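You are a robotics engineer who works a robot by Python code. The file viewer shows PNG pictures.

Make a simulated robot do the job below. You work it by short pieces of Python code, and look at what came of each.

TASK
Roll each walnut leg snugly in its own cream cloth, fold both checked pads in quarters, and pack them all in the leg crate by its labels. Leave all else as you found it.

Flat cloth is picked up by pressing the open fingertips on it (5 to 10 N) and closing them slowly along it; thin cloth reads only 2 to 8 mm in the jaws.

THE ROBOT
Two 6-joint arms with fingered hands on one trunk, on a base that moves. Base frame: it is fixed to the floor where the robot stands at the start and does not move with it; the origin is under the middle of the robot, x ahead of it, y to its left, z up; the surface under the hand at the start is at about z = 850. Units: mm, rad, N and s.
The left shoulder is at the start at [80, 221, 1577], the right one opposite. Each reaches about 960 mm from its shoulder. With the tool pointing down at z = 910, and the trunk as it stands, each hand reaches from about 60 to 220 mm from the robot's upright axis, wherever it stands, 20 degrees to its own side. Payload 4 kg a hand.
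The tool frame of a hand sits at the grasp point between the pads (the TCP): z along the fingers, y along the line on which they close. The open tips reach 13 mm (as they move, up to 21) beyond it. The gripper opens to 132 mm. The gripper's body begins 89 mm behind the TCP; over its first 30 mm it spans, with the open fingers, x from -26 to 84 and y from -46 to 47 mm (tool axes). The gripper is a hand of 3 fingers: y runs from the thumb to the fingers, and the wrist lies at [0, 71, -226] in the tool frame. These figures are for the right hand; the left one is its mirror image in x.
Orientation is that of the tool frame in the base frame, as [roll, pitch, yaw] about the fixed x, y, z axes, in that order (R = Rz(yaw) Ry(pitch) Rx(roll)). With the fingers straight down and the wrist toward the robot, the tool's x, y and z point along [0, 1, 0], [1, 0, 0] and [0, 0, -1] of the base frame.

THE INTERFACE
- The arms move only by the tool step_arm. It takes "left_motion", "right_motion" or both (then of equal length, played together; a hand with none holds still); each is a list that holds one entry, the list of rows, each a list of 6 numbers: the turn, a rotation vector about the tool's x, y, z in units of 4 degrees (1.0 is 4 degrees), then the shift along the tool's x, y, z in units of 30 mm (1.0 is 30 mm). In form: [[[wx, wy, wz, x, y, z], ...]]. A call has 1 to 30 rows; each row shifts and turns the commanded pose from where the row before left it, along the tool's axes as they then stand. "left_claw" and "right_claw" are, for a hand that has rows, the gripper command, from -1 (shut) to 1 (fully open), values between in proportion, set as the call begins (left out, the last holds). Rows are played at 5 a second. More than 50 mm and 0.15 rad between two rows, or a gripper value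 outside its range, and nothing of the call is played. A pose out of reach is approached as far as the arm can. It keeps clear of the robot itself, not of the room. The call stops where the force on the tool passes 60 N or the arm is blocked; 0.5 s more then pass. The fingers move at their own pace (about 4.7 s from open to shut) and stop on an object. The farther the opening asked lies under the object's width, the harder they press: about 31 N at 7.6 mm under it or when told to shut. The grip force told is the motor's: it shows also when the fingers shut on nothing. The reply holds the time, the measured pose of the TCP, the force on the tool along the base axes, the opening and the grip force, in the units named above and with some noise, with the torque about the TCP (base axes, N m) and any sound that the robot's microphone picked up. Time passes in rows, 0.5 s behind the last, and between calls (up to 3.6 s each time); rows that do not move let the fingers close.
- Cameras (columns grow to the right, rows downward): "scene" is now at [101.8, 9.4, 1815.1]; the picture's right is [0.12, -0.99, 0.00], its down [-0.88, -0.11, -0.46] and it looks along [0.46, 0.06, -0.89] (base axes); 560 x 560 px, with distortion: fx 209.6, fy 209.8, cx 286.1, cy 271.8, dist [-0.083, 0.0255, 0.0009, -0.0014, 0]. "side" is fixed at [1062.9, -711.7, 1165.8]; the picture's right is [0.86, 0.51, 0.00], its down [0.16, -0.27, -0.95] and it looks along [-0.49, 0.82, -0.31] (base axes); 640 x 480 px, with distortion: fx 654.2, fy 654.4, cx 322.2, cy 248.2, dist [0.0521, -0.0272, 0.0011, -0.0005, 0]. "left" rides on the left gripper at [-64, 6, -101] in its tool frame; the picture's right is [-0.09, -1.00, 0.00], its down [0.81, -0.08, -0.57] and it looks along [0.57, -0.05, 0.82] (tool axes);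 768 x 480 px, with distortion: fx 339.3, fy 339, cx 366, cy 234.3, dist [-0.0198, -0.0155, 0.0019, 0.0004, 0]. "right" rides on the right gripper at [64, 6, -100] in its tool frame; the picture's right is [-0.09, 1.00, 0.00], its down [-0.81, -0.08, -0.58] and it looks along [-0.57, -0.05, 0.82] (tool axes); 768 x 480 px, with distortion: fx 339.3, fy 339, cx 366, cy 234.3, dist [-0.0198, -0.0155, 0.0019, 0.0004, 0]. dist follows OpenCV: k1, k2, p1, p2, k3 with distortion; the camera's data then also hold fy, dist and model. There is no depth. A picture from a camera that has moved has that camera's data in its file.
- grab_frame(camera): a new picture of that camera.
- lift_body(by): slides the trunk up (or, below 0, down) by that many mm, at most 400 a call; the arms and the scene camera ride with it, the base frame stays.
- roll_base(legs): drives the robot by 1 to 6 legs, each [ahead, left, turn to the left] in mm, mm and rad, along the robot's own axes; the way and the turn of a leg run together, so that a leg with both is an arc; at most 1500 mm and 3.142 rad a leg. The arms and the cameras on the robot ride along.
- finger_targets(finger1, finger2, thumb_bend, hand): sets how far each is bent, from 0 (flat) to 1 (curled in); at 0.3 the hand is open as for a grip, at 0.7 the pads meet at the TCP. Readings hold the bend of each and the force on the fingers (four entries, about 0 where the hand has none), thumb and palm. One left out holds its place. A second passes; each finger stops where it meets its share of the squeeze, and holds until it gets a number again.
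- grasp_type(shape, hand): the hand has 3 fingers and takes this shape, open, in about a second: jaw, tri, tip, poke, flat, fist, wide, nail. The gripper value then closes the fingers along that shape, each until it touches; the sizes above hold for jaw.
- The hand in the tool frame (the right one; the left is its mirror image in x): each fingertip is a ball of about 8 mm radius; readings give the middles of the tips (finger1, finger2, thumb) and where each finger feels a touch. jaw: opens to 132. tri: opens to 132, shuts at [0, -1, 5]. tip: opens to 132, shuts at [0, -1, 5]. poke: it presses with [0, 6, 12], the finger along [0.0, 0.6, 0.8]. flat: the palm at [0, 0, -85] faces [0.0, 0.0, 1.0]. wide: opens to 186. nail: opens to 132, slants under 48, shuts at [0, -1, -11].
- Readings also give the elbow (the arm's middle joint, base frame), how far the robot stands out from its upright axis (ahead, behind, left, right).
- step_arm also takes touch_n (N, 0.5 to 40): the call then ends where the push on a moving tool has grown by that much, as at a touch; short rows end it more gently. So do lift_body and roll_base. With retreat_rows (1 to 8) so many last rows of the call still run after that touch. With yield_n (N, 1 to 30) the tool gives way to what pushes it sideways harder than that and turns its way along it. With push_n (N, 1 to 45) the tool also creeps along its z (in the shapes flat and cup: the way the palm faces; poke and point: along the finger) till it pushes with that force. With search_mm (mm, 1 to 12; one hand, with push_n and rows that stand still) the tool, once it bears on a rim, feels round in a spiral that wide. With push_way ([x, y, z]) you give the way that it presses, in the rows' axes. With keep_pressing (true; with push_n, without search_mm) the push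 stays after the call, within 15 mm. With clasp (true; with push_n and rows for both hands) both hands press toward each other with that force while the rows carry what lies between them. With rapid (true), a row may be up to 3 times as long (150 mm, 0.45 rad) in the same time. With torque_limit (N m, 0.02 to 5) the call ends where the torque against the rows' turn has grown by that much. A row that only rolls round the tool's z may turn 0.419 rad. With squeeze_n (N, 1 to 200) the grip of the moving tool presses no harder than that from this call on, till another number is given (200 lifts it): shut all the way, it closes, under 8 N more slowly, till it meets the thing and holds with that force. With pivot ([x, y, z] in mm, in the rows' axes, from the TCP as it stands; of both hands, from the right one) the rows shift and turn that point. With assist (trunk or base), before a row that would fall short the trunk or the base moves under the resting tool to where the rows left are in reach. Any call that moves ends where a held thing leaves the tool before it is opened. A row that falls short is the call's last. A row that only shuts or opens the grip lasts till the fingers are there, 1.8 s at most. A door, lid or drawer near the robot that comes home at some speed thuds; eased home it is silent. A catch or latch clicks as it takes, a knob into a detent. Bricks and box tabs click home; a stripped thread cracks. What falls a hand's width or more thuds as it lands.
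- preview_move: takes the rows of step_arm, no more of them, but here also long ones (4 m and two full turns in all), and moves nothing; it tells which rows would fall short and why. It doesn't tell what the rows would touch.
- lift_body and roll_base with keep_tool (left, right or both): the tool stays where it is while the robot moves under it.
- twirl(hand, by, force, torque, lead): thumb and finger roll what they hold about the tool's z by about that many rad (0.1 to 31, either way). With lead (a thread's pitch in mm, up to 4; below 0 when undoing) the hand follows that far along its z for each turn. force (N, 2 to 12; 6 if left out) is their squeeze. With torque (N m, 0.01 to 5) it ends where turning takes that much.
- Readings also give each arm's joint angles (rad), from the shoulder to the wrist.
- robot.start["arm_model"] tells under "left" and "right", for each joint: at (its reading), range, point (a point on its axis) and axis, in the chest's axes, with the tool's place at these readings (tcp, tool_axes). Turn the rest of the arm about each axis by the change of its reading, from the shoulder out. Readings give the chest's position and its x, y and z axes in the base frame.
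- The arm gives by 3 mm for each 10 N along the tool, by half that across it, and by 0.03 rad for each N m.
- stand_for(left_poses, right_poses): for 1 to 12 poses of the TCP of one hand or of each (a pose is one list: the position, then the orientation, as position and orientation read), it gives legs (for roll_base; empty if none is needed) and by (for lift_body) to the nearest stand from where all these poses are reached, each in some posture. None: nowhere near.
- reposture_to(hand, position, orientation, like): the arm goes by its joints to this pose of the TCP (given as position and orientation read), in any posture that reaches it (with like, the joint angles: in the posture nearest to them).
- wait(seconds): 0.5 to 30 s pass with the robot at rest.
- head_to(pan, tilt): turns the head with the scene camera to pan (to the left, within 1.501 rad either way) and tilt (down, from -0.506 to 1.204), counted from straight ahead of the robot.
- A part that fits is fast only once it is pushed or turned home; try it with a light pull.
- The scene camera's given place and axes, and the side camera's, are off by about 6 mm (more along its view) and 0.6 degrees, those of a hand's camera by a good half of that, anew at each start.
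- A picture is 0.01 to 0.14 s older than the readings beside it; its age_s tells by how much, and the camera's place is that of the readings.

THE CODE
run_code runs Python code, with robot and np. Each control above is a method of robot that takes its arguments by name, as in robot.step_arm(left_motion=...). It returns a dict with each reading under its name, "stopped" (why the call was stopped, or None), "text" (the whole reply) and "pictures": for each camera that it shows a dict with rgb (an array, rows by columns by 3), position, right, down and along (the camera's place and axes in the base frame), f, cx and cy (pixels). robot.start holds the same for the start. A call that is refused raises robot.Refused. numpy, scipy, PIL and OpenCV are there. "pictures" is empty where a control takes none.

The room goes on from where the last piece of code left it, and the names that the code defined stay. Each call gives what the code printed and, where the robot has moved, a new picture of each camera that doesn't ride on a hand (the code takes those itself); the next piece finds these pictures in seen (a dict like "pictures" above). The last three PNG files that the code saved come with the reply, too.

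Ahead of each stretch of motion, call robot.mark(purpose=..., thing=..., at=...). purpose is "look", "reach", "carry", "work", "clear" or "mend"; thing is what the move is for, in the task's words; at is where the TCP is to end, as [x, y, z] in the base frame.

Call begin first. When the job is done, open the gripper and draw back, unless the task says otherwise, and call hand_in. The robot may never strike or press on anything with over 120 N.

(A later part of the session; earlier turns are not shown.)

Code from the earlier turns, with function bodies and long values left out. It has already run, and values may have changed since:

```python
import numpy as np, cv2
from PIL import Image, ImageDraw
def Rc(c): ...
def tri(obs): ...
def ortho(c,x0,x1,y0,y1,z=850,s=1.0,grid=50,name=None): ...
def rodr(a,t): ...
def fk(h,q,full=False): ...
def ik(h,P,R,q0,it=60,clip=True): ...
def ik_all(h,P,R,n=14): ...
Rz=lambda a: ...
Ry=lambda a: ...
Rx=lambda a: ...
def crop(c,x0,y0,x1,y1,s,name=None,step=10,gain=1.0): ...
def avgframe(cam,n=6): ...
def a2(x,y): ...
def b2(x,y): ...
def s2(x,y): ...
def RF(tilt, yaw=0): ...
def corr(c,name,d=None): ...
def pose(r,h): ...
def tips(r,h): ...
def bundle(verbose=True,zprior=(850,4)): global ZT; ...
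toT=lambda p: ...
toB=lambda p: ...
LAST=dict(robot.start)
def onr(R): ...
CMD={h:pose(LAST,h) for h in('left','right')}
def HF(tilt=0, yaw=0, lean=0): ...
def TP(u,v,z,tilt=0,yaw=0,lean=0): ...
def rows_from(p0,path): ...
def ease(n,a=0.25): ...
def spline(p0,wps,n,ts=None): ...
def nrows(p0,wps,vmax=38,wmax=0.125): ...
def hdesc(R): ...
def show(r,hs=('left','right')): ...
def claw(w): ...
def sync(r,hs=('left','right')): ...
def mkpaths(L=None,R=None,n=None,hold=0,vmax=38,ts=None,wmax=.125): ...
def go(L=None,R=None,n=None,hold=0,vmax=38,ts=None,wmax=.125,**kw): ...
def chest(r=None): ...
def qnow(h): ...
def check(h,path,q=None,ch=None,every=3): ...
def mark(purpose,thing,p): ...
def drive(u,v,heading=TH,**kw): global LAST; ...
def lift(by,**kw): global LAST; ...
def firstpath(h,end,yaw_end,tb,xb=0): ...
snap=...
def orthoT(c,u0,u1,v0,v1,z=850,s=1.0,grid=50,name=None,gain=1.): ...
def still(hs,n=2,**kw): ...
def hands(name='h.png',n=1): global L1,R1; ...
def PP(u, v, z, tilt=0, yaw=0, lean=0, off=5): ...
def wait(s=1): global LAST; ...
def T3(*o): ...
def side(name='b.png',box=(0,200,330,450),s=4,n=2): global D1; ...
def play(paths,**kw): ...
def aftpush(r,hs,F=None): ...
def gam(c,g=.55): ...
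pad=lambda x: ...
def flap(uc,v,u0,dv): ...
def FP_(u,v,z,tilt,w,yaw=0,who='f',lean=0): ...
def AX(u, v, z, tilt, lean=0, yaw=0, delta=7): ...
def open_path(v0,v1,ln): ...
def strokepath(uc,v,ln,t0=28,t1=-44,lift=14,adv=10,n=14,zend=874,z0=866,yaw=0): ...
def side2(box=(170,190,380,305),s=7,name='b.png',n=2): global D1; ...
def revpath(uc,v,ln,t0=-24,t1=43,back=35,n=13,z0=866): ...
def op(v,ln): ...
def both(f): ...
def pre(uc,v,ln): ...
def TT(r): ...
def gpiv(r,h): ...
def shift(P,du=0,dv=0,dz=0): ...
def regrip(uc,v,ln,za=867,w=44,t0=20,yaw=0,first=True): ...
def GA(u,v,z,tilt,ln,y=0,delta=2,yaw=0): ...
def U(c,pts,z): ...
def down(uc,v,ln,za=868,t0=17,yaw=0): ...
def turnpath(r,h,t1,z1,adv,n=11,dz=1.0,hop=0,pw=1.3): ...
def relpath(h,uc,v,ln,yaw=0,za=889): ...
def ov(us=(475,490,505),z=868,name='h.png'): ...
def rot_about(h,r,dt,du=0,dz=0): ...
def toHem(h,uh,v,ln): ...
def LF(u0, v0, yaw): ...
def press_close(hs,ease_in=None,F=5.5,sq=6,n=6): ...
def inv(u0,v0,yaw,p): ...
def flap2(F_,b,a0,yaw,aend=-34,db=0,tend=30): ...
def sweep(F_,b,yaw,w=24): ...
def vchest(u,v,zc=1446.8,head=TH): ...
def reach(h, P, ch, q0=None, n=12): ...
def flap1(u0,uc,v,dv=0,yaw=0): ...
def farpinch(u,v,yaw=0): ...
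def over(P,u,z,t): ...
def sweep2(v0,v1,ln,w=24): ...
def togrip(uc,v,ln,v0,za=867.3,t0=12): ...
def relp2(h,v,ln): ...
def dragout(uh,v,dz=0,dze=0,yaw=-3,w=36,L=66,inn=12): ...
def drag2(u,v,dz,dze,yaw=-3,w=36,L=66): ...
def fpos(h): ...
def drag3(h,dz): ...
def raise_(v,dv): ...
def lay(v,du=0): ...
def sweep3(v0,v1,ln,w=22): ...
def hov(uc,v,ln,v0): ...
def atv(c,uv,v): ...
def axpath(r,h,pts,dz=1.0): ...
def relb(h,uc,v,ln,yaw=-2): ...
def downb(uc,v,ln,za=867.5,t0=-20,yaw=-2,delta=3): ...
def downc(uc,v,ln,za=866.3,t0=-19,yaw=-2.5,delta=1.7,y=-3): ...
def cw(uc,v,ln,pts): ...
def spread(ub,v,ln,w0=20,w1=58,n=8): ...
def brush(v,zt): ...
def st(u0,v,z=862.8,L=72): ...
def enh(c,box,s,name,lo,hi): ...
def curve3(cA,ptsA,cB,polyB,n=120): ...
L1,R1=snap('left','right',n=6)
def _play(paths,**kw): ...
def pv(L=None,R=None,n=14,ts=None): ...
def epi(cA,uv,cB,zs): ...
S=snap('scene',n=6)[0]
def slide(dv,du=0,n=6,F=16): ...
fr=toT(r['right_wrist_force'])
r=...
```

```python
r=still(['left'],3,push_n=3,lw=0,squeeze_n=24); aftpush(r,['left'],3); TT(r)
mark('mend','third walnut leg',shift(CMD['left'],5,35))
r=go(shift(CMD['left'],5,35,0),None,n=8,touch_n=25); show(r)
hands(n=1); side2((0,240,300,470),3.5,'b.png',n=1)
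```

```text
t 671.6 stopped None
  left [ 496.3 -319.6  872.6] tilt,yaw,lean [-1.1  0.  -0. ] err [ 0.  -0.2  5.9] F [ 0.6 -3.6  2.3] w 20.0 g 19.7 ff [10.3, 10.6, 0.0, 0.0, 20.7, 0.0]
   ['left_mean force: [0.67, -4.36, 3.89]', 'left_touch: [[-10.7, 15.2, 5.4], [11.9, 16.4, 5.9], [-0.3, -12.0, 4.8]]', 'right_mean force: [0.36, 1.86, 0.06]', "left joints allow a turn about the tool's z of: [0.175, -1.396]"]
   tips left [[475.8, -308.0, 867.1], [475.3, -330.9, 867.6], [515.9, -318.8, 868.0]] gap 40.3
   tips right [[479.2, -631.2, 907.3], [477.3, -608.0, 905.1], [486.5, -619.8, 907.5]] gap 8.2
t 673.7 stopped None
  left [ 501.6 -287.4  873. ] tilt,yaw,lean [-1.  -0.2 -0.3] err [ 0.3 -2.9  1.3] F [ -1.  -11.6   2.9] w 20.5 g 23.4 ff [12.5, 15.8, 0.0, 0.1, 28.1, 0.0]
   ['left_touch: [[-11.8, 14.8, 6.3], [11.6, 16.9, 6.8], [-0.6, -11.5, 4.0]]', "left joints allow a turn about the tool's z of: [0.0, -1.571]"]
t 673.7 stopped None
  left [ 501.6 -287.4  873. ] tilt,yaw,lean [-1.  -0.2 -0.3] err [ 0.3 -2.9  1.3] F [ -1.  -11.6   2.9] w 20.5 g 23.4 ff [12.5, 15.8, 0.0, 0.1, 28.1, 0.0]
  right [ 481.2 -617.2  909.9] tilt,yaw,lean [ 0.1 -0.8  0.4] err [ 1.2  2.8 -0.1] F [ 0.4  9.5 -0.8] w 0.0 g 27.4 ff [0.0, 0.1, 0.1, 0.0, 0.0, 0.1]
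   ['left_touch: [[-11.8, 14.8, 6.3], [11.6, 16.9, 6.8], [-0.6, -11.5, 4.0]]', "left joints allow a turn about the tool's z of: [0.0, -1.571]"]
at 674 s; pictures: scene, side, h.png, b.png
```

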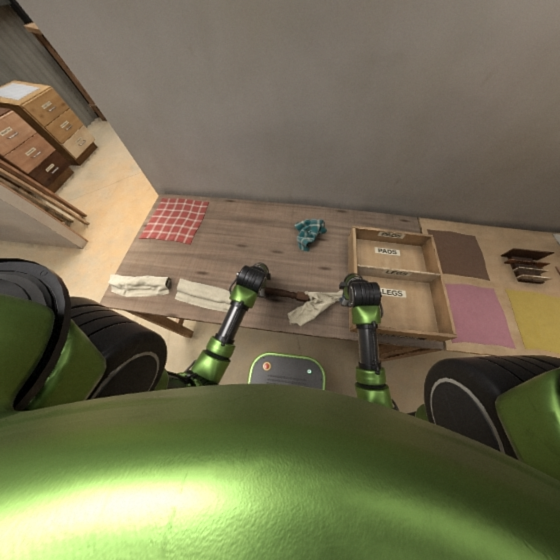

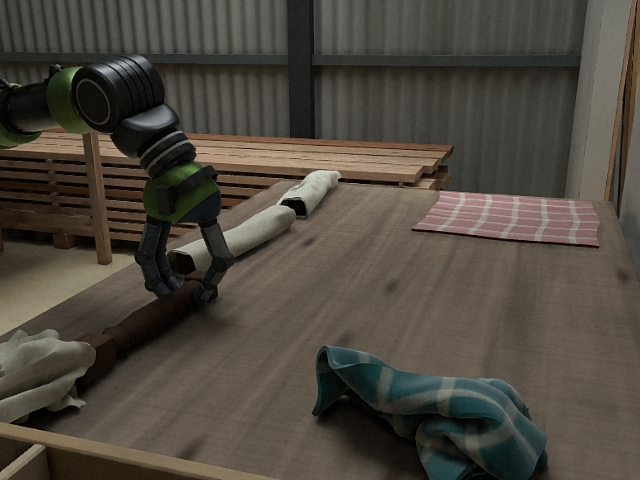

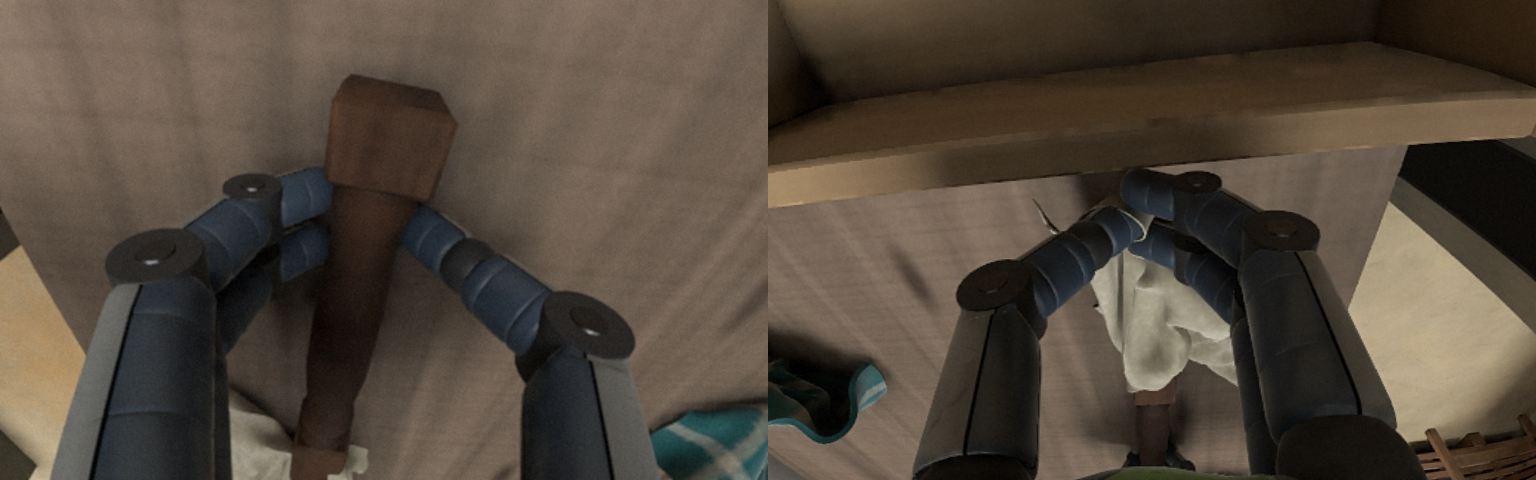

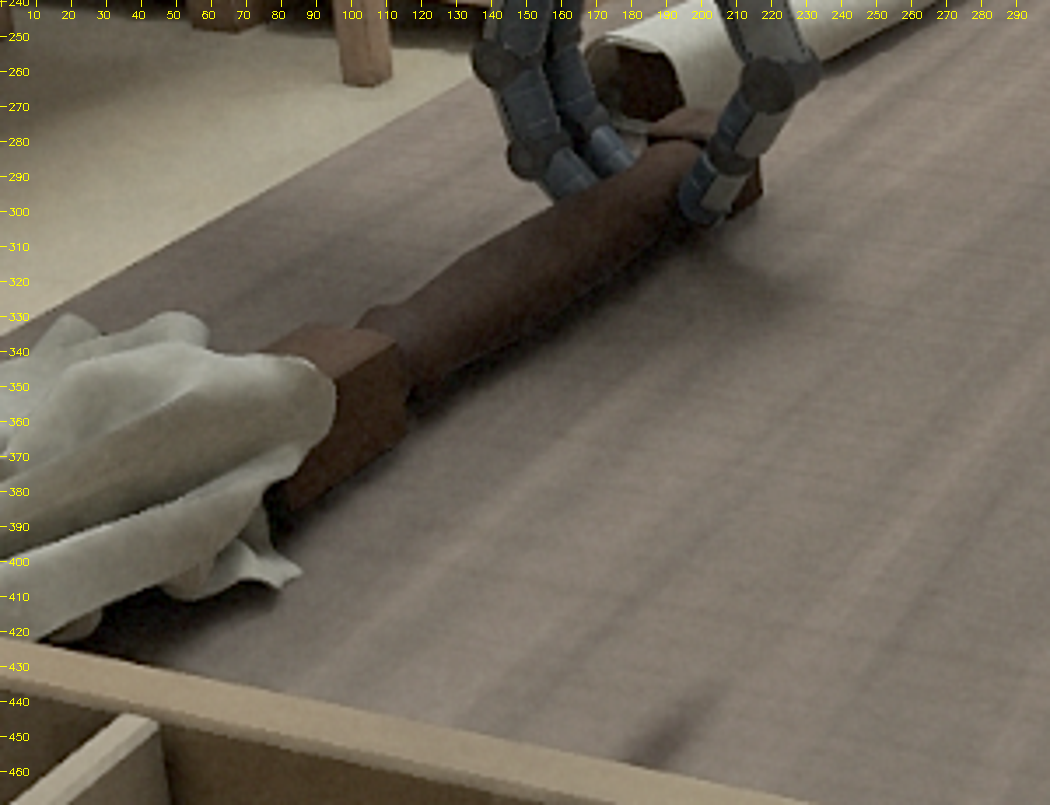

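```python
p=toT(CMD['left'][0]); G=TP(p[0]+5,p[1]+25,p[2],-1,1.5)
pv(G,None,7)
mark('mend','third walnut leg',G)
r=go(G,None,n=7,touch_n=20); show(r)
hands(n=1); side2((0,240,300,470),3.5,'b.png',n=1)
```

```text
['every row is in reach']
t 676.1 stopped None
  left [ 506.6 -265.5  873.3] tilt,yaw,lean [-1.1  1.1 -0.8] err [ 0.3 -5.9  1.6] F [ -0.9 -20.2   3.4] w 20.5 g 24.8 ff [13.2, 16.3, 0.0, 0.1, 28.2, 0.0]
   ['left_touch: [[-12.6, 14.5, 6.5], [11.9, 18.4, 6.3], [-0.3, -11.9, 3.6]]', "left joints allow a turn about the tool's z of: [0.0, -1.571]"]
t 676.1 stopped None
  left [ 506.6 -265.5  873.3] tilt,yaw,lean [-1.1  1.1 -0.8] err [ 0.3 -5.9  1.6] F [ -0.9 -20.2   3.4] w 20.5 g 24.8 ff [13.2, 16.3, 0.0, 0.1, 28.2, 0.0]
  right [ 481.5 -614.5  909.7] tilt,yaw,lean [ 0.1 -0.6  0.8] err [ 1.5  5.5 -0.3] F [ 1.8 17.9 -1.9] w 0.0 g 28.0 ff [0.0, 0.0, 0.0, 0.1, 0.0, 0.0]
   ['left_touch: [[-12.6, 14.5, 6.5], [11.9, 18.4, 6.3], [-0.3, -11.9, 3.6]]', "left joints allow a turn about the tool's z of: [0.0, -1.571]"]
at 676 s; pictures: scene, side, h.png, b.png
```

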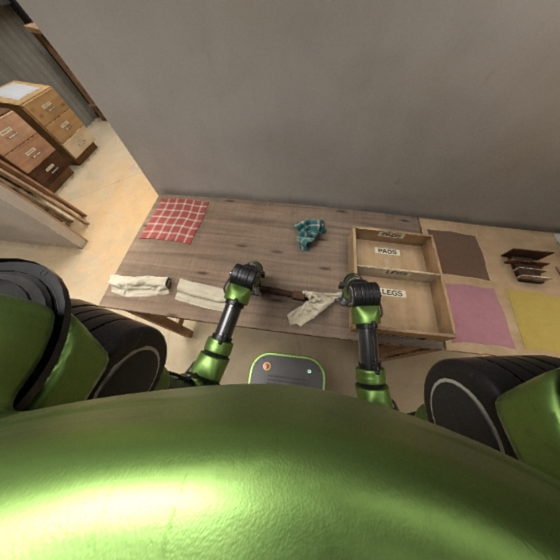

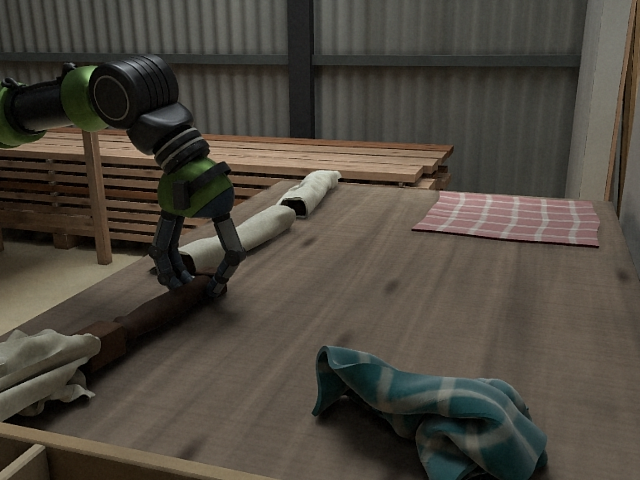

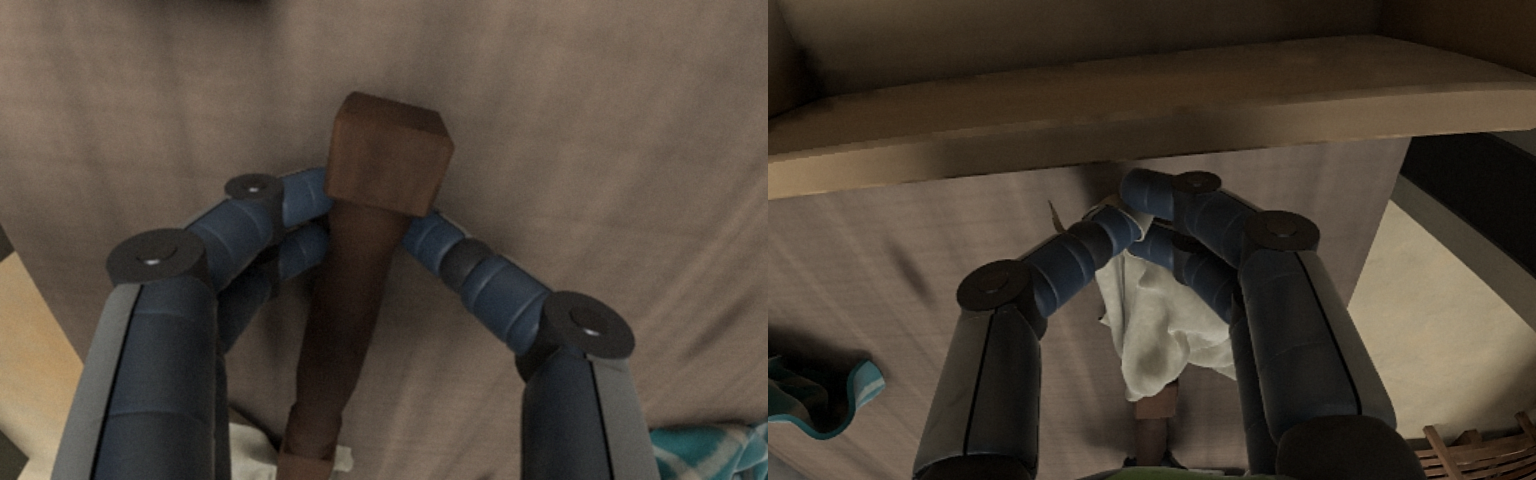

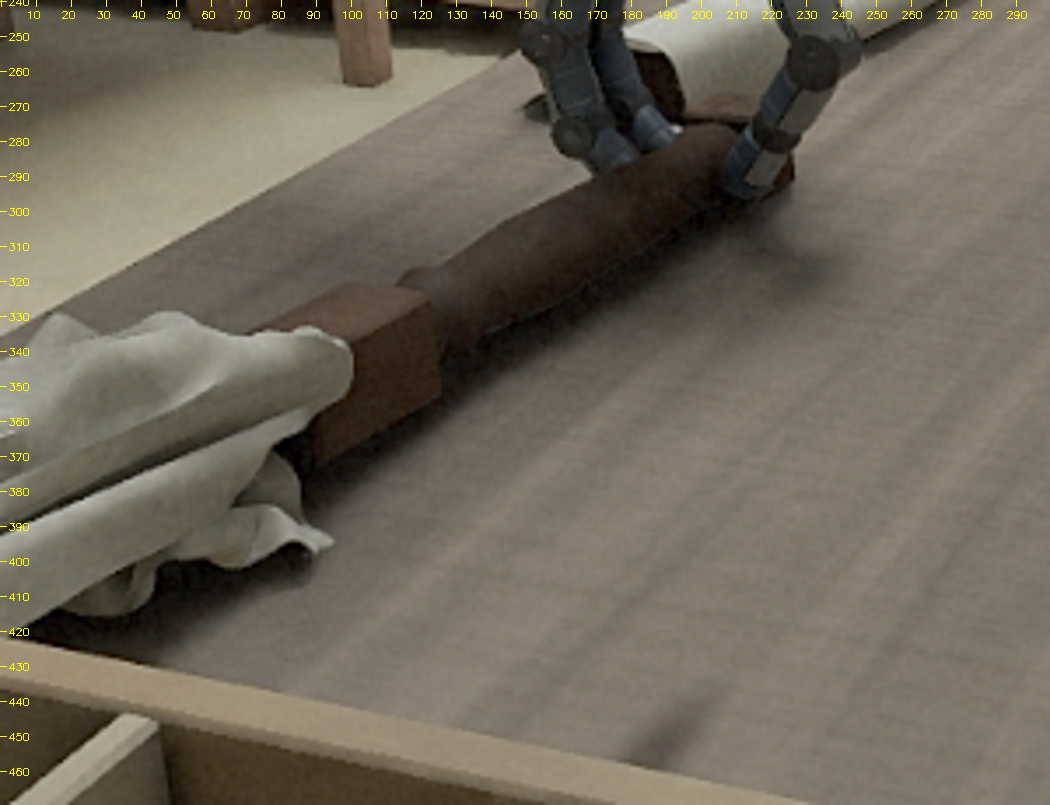

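```python
p=toT(CMD['left'][0]); G=TP(p[0]+4,p[1]+20,p[2],-1,3)
mark('mend','third walnut leg',G)
r=go(G,None,n=6,touch_n=15); show(r)
hands(n=1); side2((0,240,300,470),3.5,'b.png',n=1)
```

```text
t 677.9 stopped None
  left [ 510.8 -247.4  873.5] tilt,yaw,lean [-1.   3.  -0.9] err [ 0.5 -7.8  1.8] F [ -1.4 -26.9   3.1] w 20.8 g 24.4 ff [18.2, 16.4, 0.0, 0.1, 28.1, 0.1]
   ['left_touch: [[-13.5, 16.5, 6.0], [12.1, 19.5, 5.8], [-0.6, -11.5, 4.3]]', "left joints allow a turn about the tool's z of: [0.0, -1.571]"]
t 677.9 stopped None
  left [ 510.8 -247.4  873.5] tilt,yaw,lean [-1.   3.  -0.9] err [ 0.5 -7.8  1.8] F [ -1.4 -26.9   3.1] w 20.8 g 24.4 ff [18.2, 16.4, 0.0, 0.1, 28.1, 0.1]
  right [ 481.5 -612.3  909.6] tilt,yaw,lean [ 0.1 -0.5  1.2] err [ 1.5  7.7 -0.4] F [ 2.1 24.5 -1.9] w 0.0 g 27.3 ff [0.0, 0.0, 0.1, 0.1, 0.0, 0.1]
   ['left_touch: [[-13.5, 16.5, 6.0], [12.1, 19.5, 5.8], [-0.6, -11.5, 4.3]]', "left joints allow a turn about the tool's z of: [0.0, -1.571]"]
at 678 s; pictures: scene, side, h.png, b.png
```

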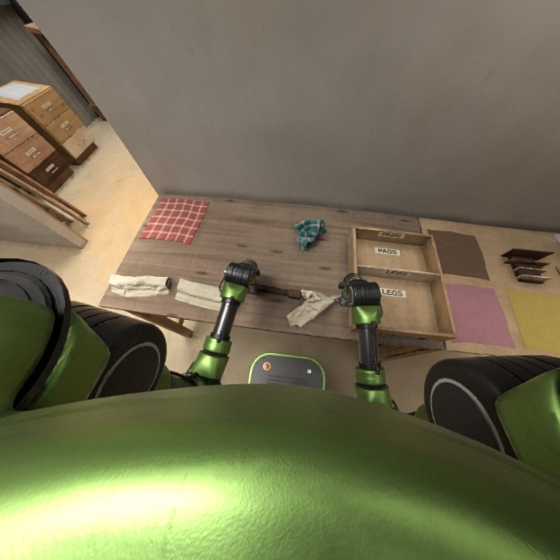

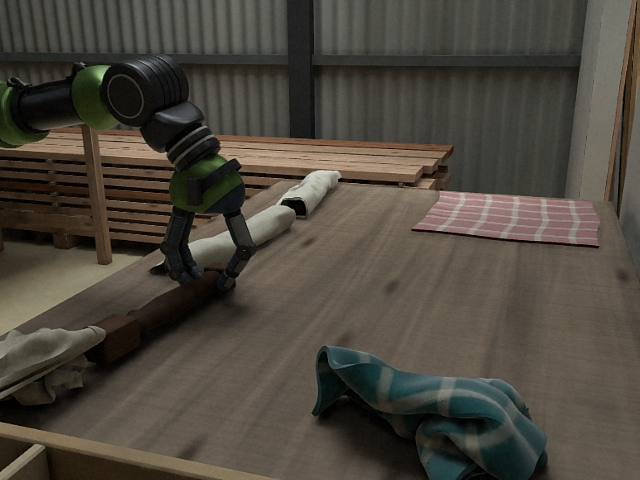

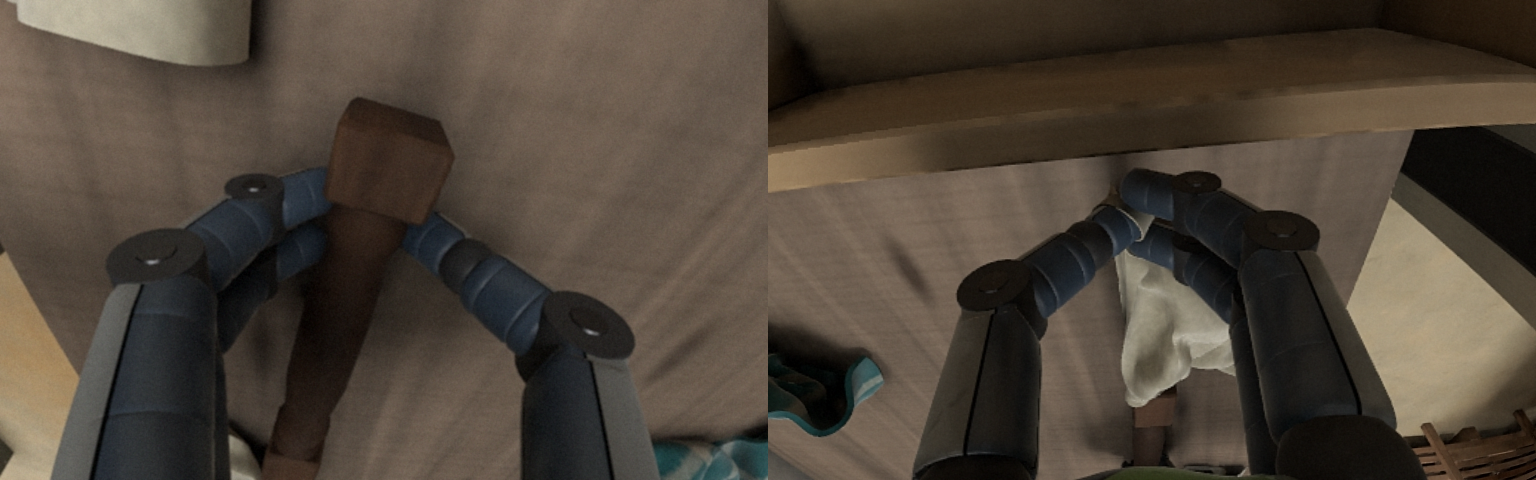

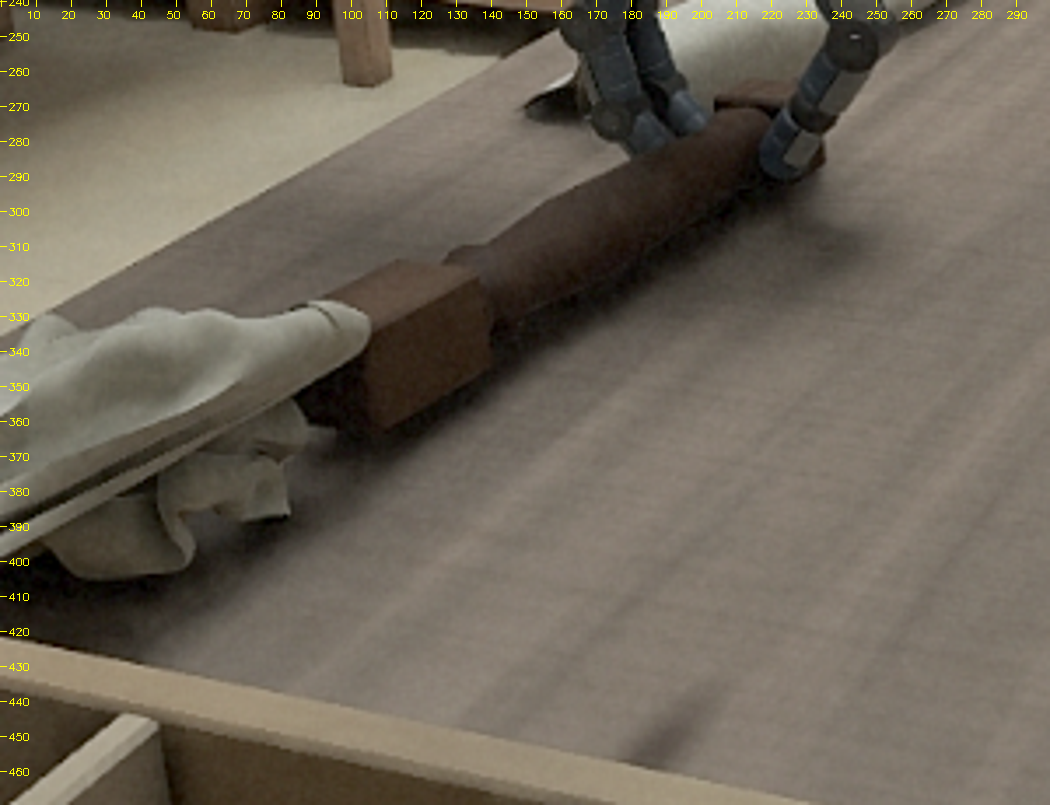

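```python
p=toT(CMD['left'][0]); G=TP(p[0]+3,p[1]+14,p[2],-1,4)
mark('mend','third walnut leg',G)
r=go(G,None,n=6,touch_n=15); show(r)
hands(n=1); side2((0,240,300,470),3.5,'b.png',n=1)
```

```text
t 680.2 stopped None
  left [ 513.5 -225.4  871.9] tilt,yaw,lean [-1.3  3.7  0.1] err [0.2 0.1 0.2] F [-0.3 -2.   1.8] w 20.8 g 23.9 ff [16.4, 15.0, 0.1, 0.0, 26.7, 0.0]
   ['left_touch: [[-13.0, 14.8, 3.9], [11.8, 17.8, 6.3], [-1.5, -11.6, 3.9]]', "left joints allow a turn about the tool's z of: [0.0, -1.745]"]
t 680.2 stopped None
  left [ 513.5 -225.4  871.9] tilt,yaw,lean [-1.3  3.7  0.1] err [0.2 0.1 0.2] F [-0.3 -2.   1.8] w 20.8 g 23.9 ff [16.4, 15.0, 0.1, 0.0, 26.7, 0.0]
  right [ 481.1 -619.9  910.2] tilt,yaw,lean [ 0.1 -0.9 -0. ] err [1.1 0.1 0.2] F [ 0.2 -0.8  0.5] w 0.0 g 27.8 ff [0.0, 0.1, 0.0, 0.1, 0.0, 0.0]
   ['left_touch: [[-13.0, 14.8, 3.9], [11.8, 17.8, 6.3], [-1.5, -11.6, 3.9]]', "left joints allow a turn about the tool's z of: [0.0, -1.745]"]
at 681 s; pictures: scene, side, h.png, b.png
```

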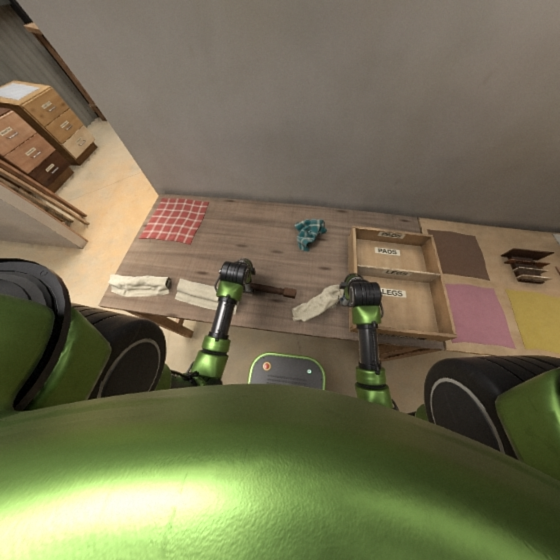

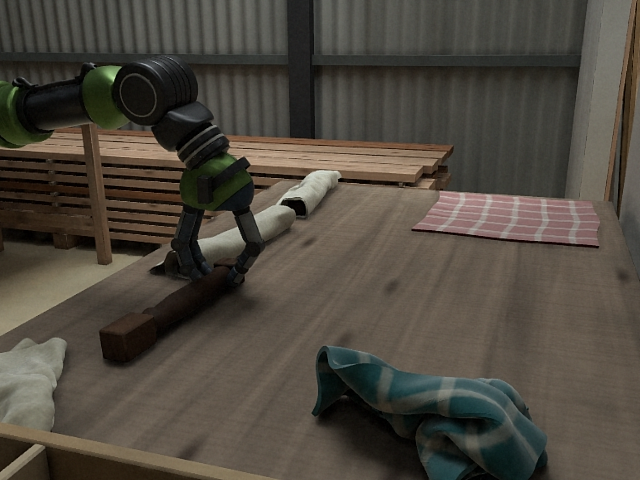

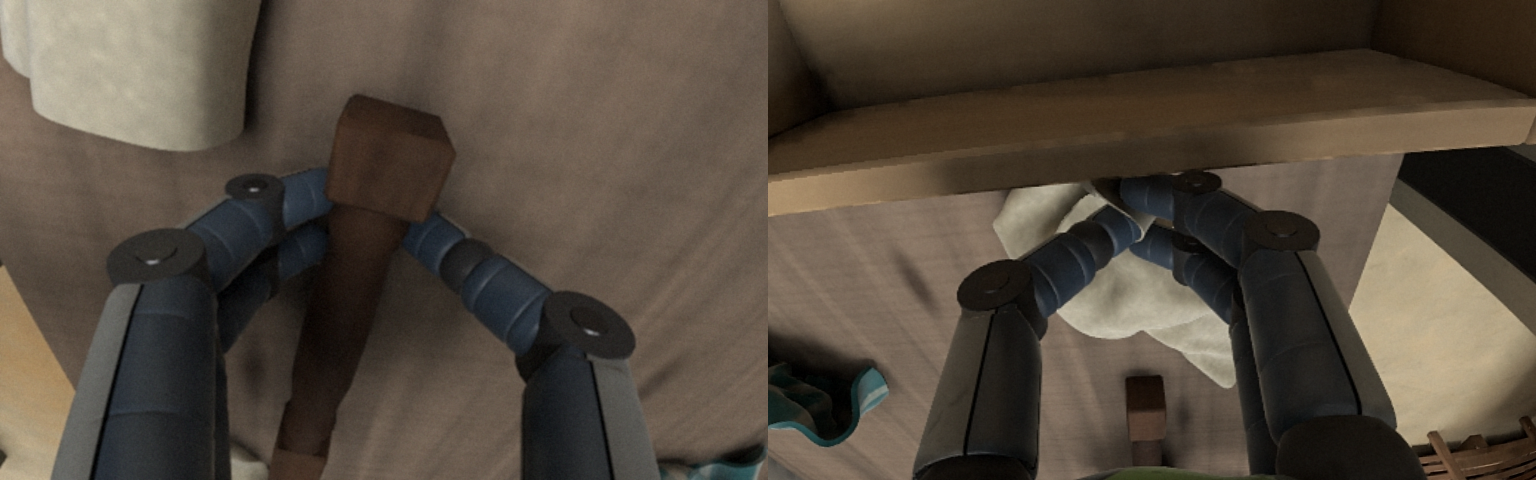

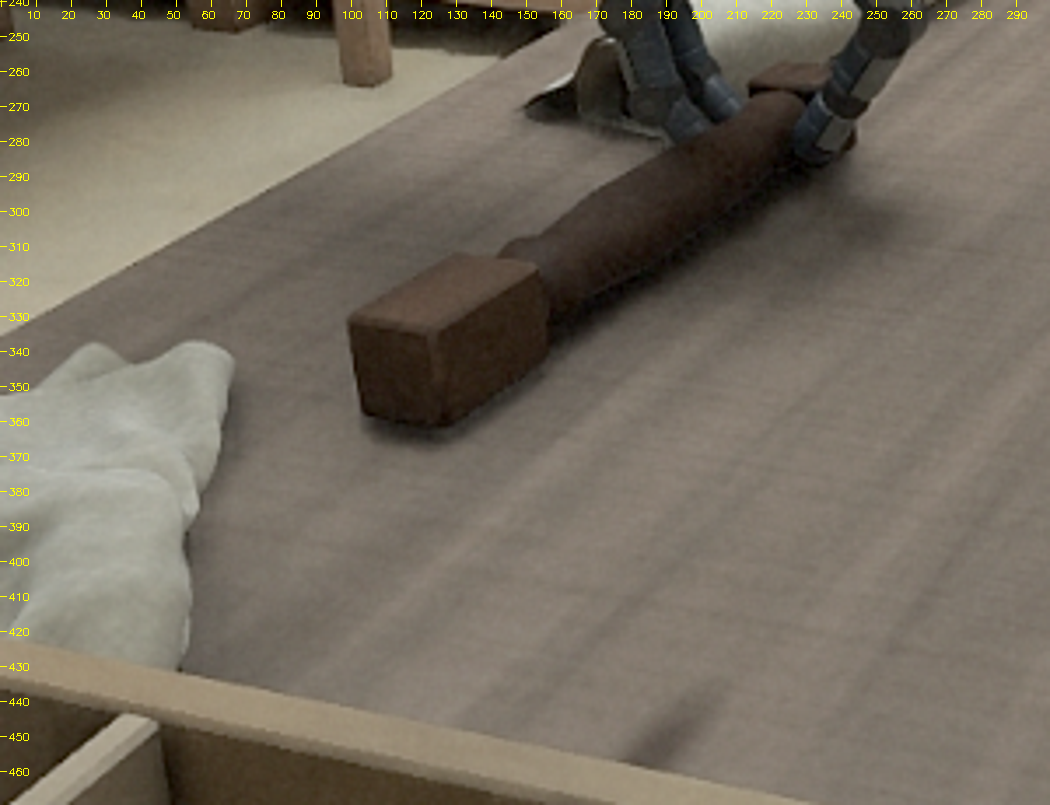

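```python
Lw=[TP(540,-215,880,-1,6),TP(610,-155,882,0,12),TP(655,-108,876,1,16),TP(657,-106,871.5,1,16)]
pv(Lw,None,13)
mark('mend','third walnut leg',Lw[-1])
r=go(Lw,None,n=13); TT(r)
hands(n=2); side2((0,200,400,470),3,'b.png',n=2)
```

```text
['left hand would fall short: row 10 (row 10: joint 6 at its end (1 is at the shoulder); short by 22.0 mm and 0.017 rad; the last pose is in reach with the trunk moved by 50.0 mm; with assist the robot looks for a place from which the rows are in reach)']
t 684.1 stopped None
  left [ 625.9 -141.1  880.6] tilt,yaw,lean [ 0.3 14.1  0.4] err [-31.1 -35.1   9.1] F [-0.1 -0.1 -0.4] w 20.3 g 24.1 ff [16.3, 14.7, 0.0, 0.0, 26.8, 0.0]
   ['left_touch: [[-12.8, 15.0, 4.8], [12.5, 16.9, 7.3], [-1.3, -12.5, 3.7]]', 'left hand out of reach, approached as far as the arm can: row 10 (row 10: joint 6 at its end (1 is at the shoulder); short by 22.0 mm and 0.017 rad)', "left joints allow a turn about the tool's z of: [0.0, -1.92]"]
   tips left [[603.4, -134.4, 875.0], [606.1, -157.8, 873.2], [643.4, -136.7, 876.7]] gap 39.8
   tips right [[479.2, -631.0, 907.3], [479.0, -608.0, 906.7], [484.6, -619.7, 908.1]] gap 5.5
at 684 s; pictures: scene, side, h.png, b.png
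```

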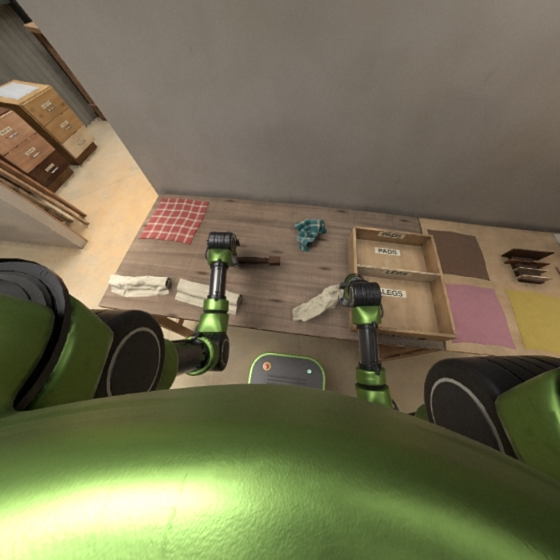

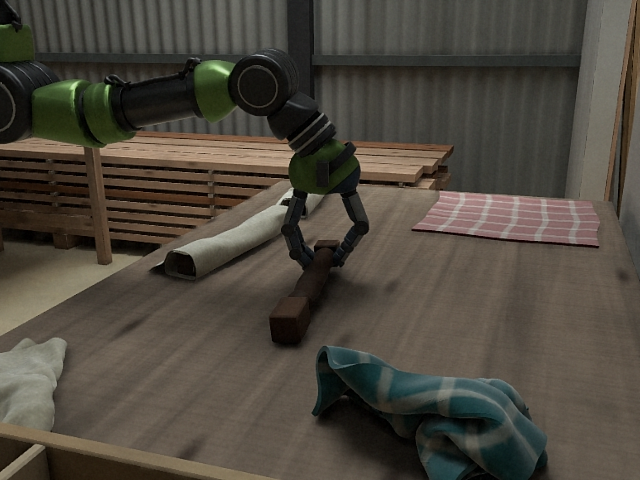

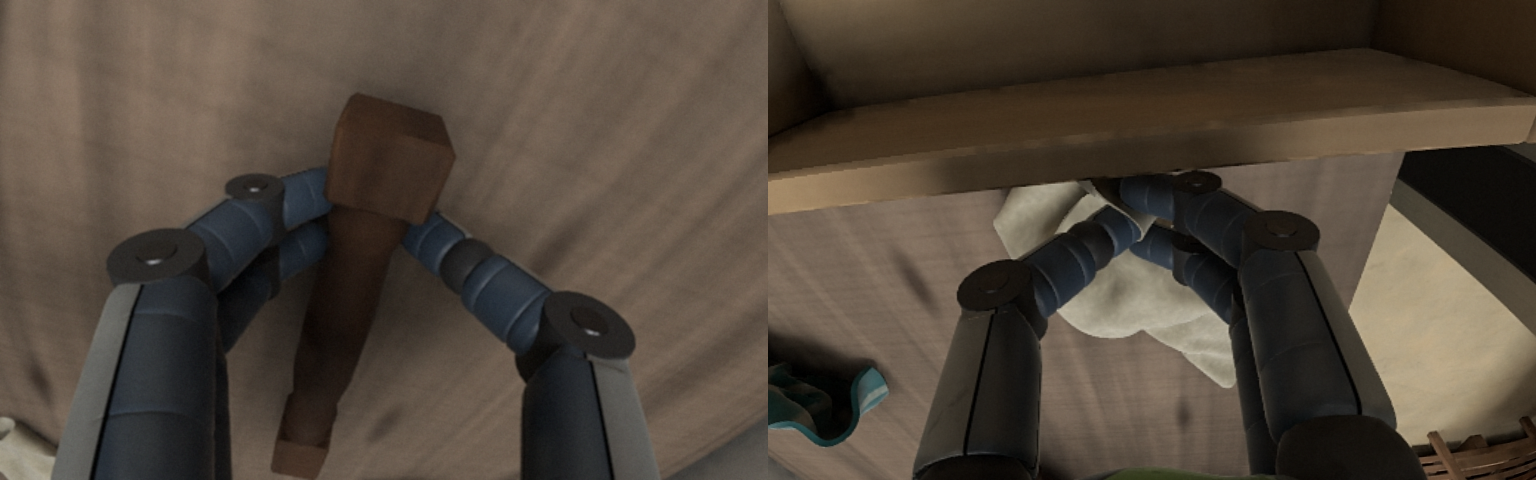

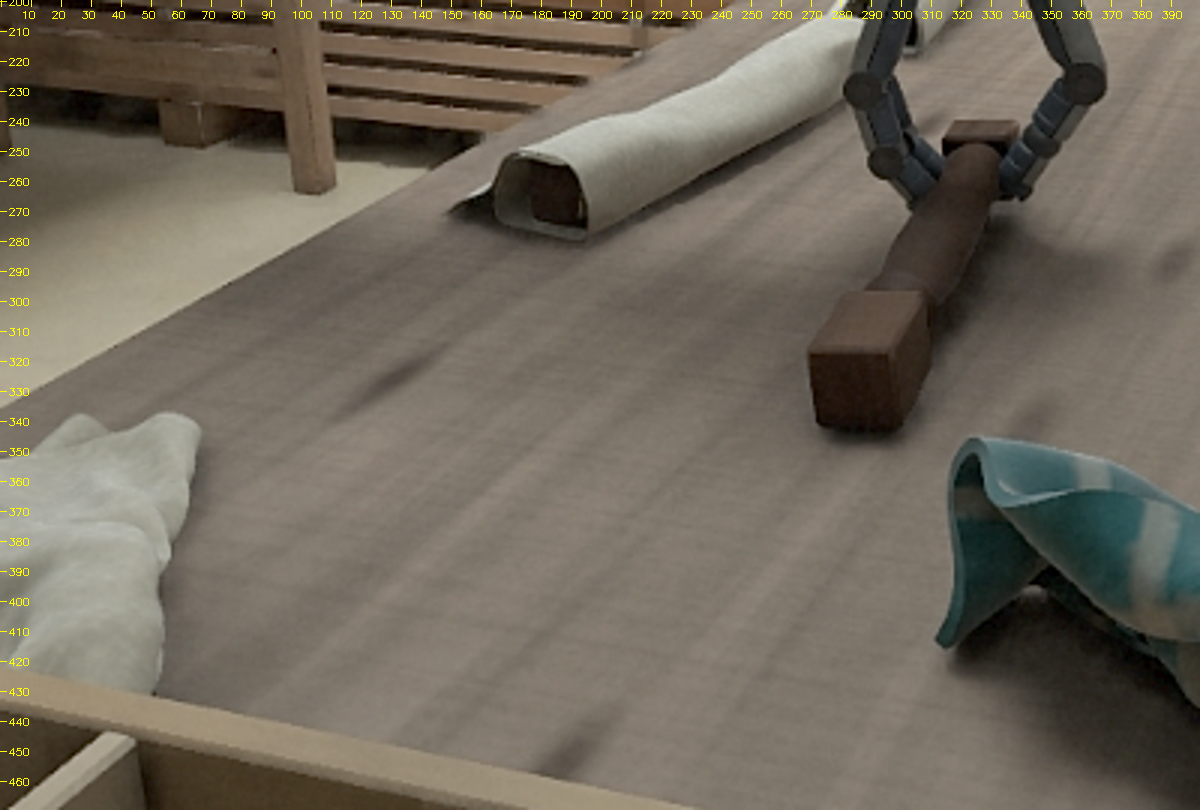

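```python
def pvok(P):
    N=len(next(iter(P.values())))
    a={h+'_motion':[rows_from(CMD[h],p[:30])] for h,p in P.items()}
    t=robot.preview_move(**a)['text']; ok='every row is in reach' in t
    if not ok: print('PREVIEW:',[l for l in t.split('\n') if 'fingertips' not in l])
    return ok
def sgo(L=None,R=None,n=None,hold=0,ts=None,vmax=38,**kw):
    P=mkpaths(L,R,n,hold,vmax,ts)
    if not pvok(P): raise RuntimeError('not in reach')
    return go(L,R,n=n,hold=hold,ts=ts,vmax=vmax,**kw)
Lw=[TP(645,-122,879,5,15),TP(652,-114,871.8,7,15.5)]
mark('mend','third walnut leg',Lw[-1])
r=sgo(Lw,None,n=5)
r=still(['left'],3,lw=44)
r=sgo([shift(CMD['left'],0,0,35),TP(600,-200,950,3,10)],None,n=7)
hands(n=3); S=snap('scene',n=6)[0]
Image.fromarray(orthoT(S,340,740,-660,-60,860,2,20,gain=1.15)).save('a.png')
crop(gam(R1,.6),200,150,520,420,3.6,'b.png')
```

```text
t 685.7 stopped None
  left [ 653.  -115.7  874.3] tilt,yaw,lean [ 7.2 15.5 -0.1] err [ 1.  -1.7  2.5] F [-1.2 -2.4  3. ] w 20.3 g 24.1 ff [16.3, 15.3, 0.0, 0.1, 26.7, 0.0]
   ['left_touch: [[-12.7, 15.3, 5.1], [11.3, 17.7, 7.8], [-1.0, -12.0, 4.9]]', "left joints allow a turn about the tool's z of: [0.0, -2.094]"]
t 687.7 stopped None
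  left [ 652.9 -114.8  872.5] tilt,yaw,lean [ 7.1 15.5 -0. ] err [ 0.9 -0.8  0.7] F [-0.2 -0.3  0.2] w 43.9 g 0.1 ff [0.0, 0.0, 0.0, 0.0, 0.0, 0.0]
   ['left_mean force: [-0.21, -0.94, 0.7]', 'right_mean force: [0.44, -1.18, 0.56]', "left joints allow a turn about the tool's z of: [0.0, -2.094]"]
PREVIEW: ['left hand would fall short: row 3 (row 3: joint 6 at its end (1 is at the shoulder); short by 16.0 mm and 0.035 rad; another posture of the arm reaches the last pose; with assist the robot looks for a place from which the rows are in reach)']
Traceback (most recent call last):
  File "code287", line 15, in <module>
    r=sgo([shift(CMD['left'],0,0,35),TP(600,-200,950,3,10)],None,n=7)
  File "code287", line 9, in sgo
    if not pvok(P): raise RuntimeError('not in reach')
                    ^^^^^^^^^^^^^^^^^^^^^^^^^^^^^^^^^^
RuntimeError: not in reach
at 688 s; pictures: scene, side
```

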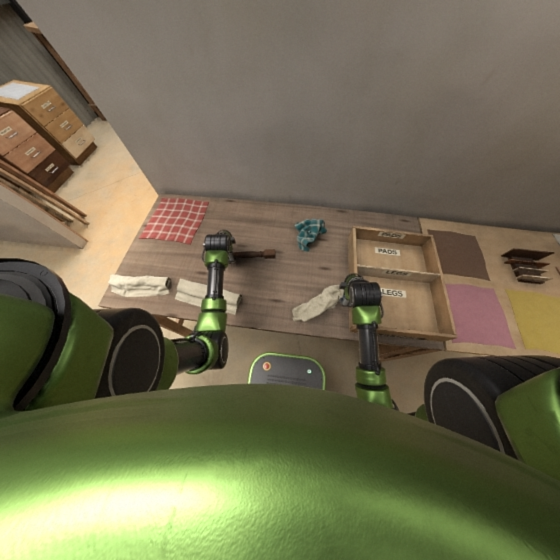

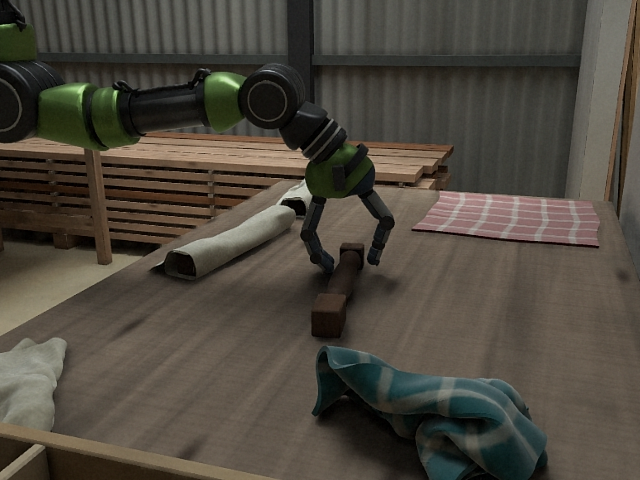

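```python
hands(n=4); S=snap('scene',n=8)[0]
Image.fromarray(orthoT(S,340,600,-660,-400,862,4,20,gain=1.15)).save('a.png')
crop(gam(R1,.6),200,150,520,420,3.6,'b.png')
TT(LAST)
```

```text
tips left [[621.6, -111.4, 863.4], [626.8, -134.9, 862.6], [683.6, -106.4, 871.7]] gap 62.3
   tips right [[479.2, -631.1, 907.3], [479.0, -608.1, 906.7], [484.6, -619.8, 908.1]] gap 5.5
at 688 s; pictures: h.png, a.png, b.png
```

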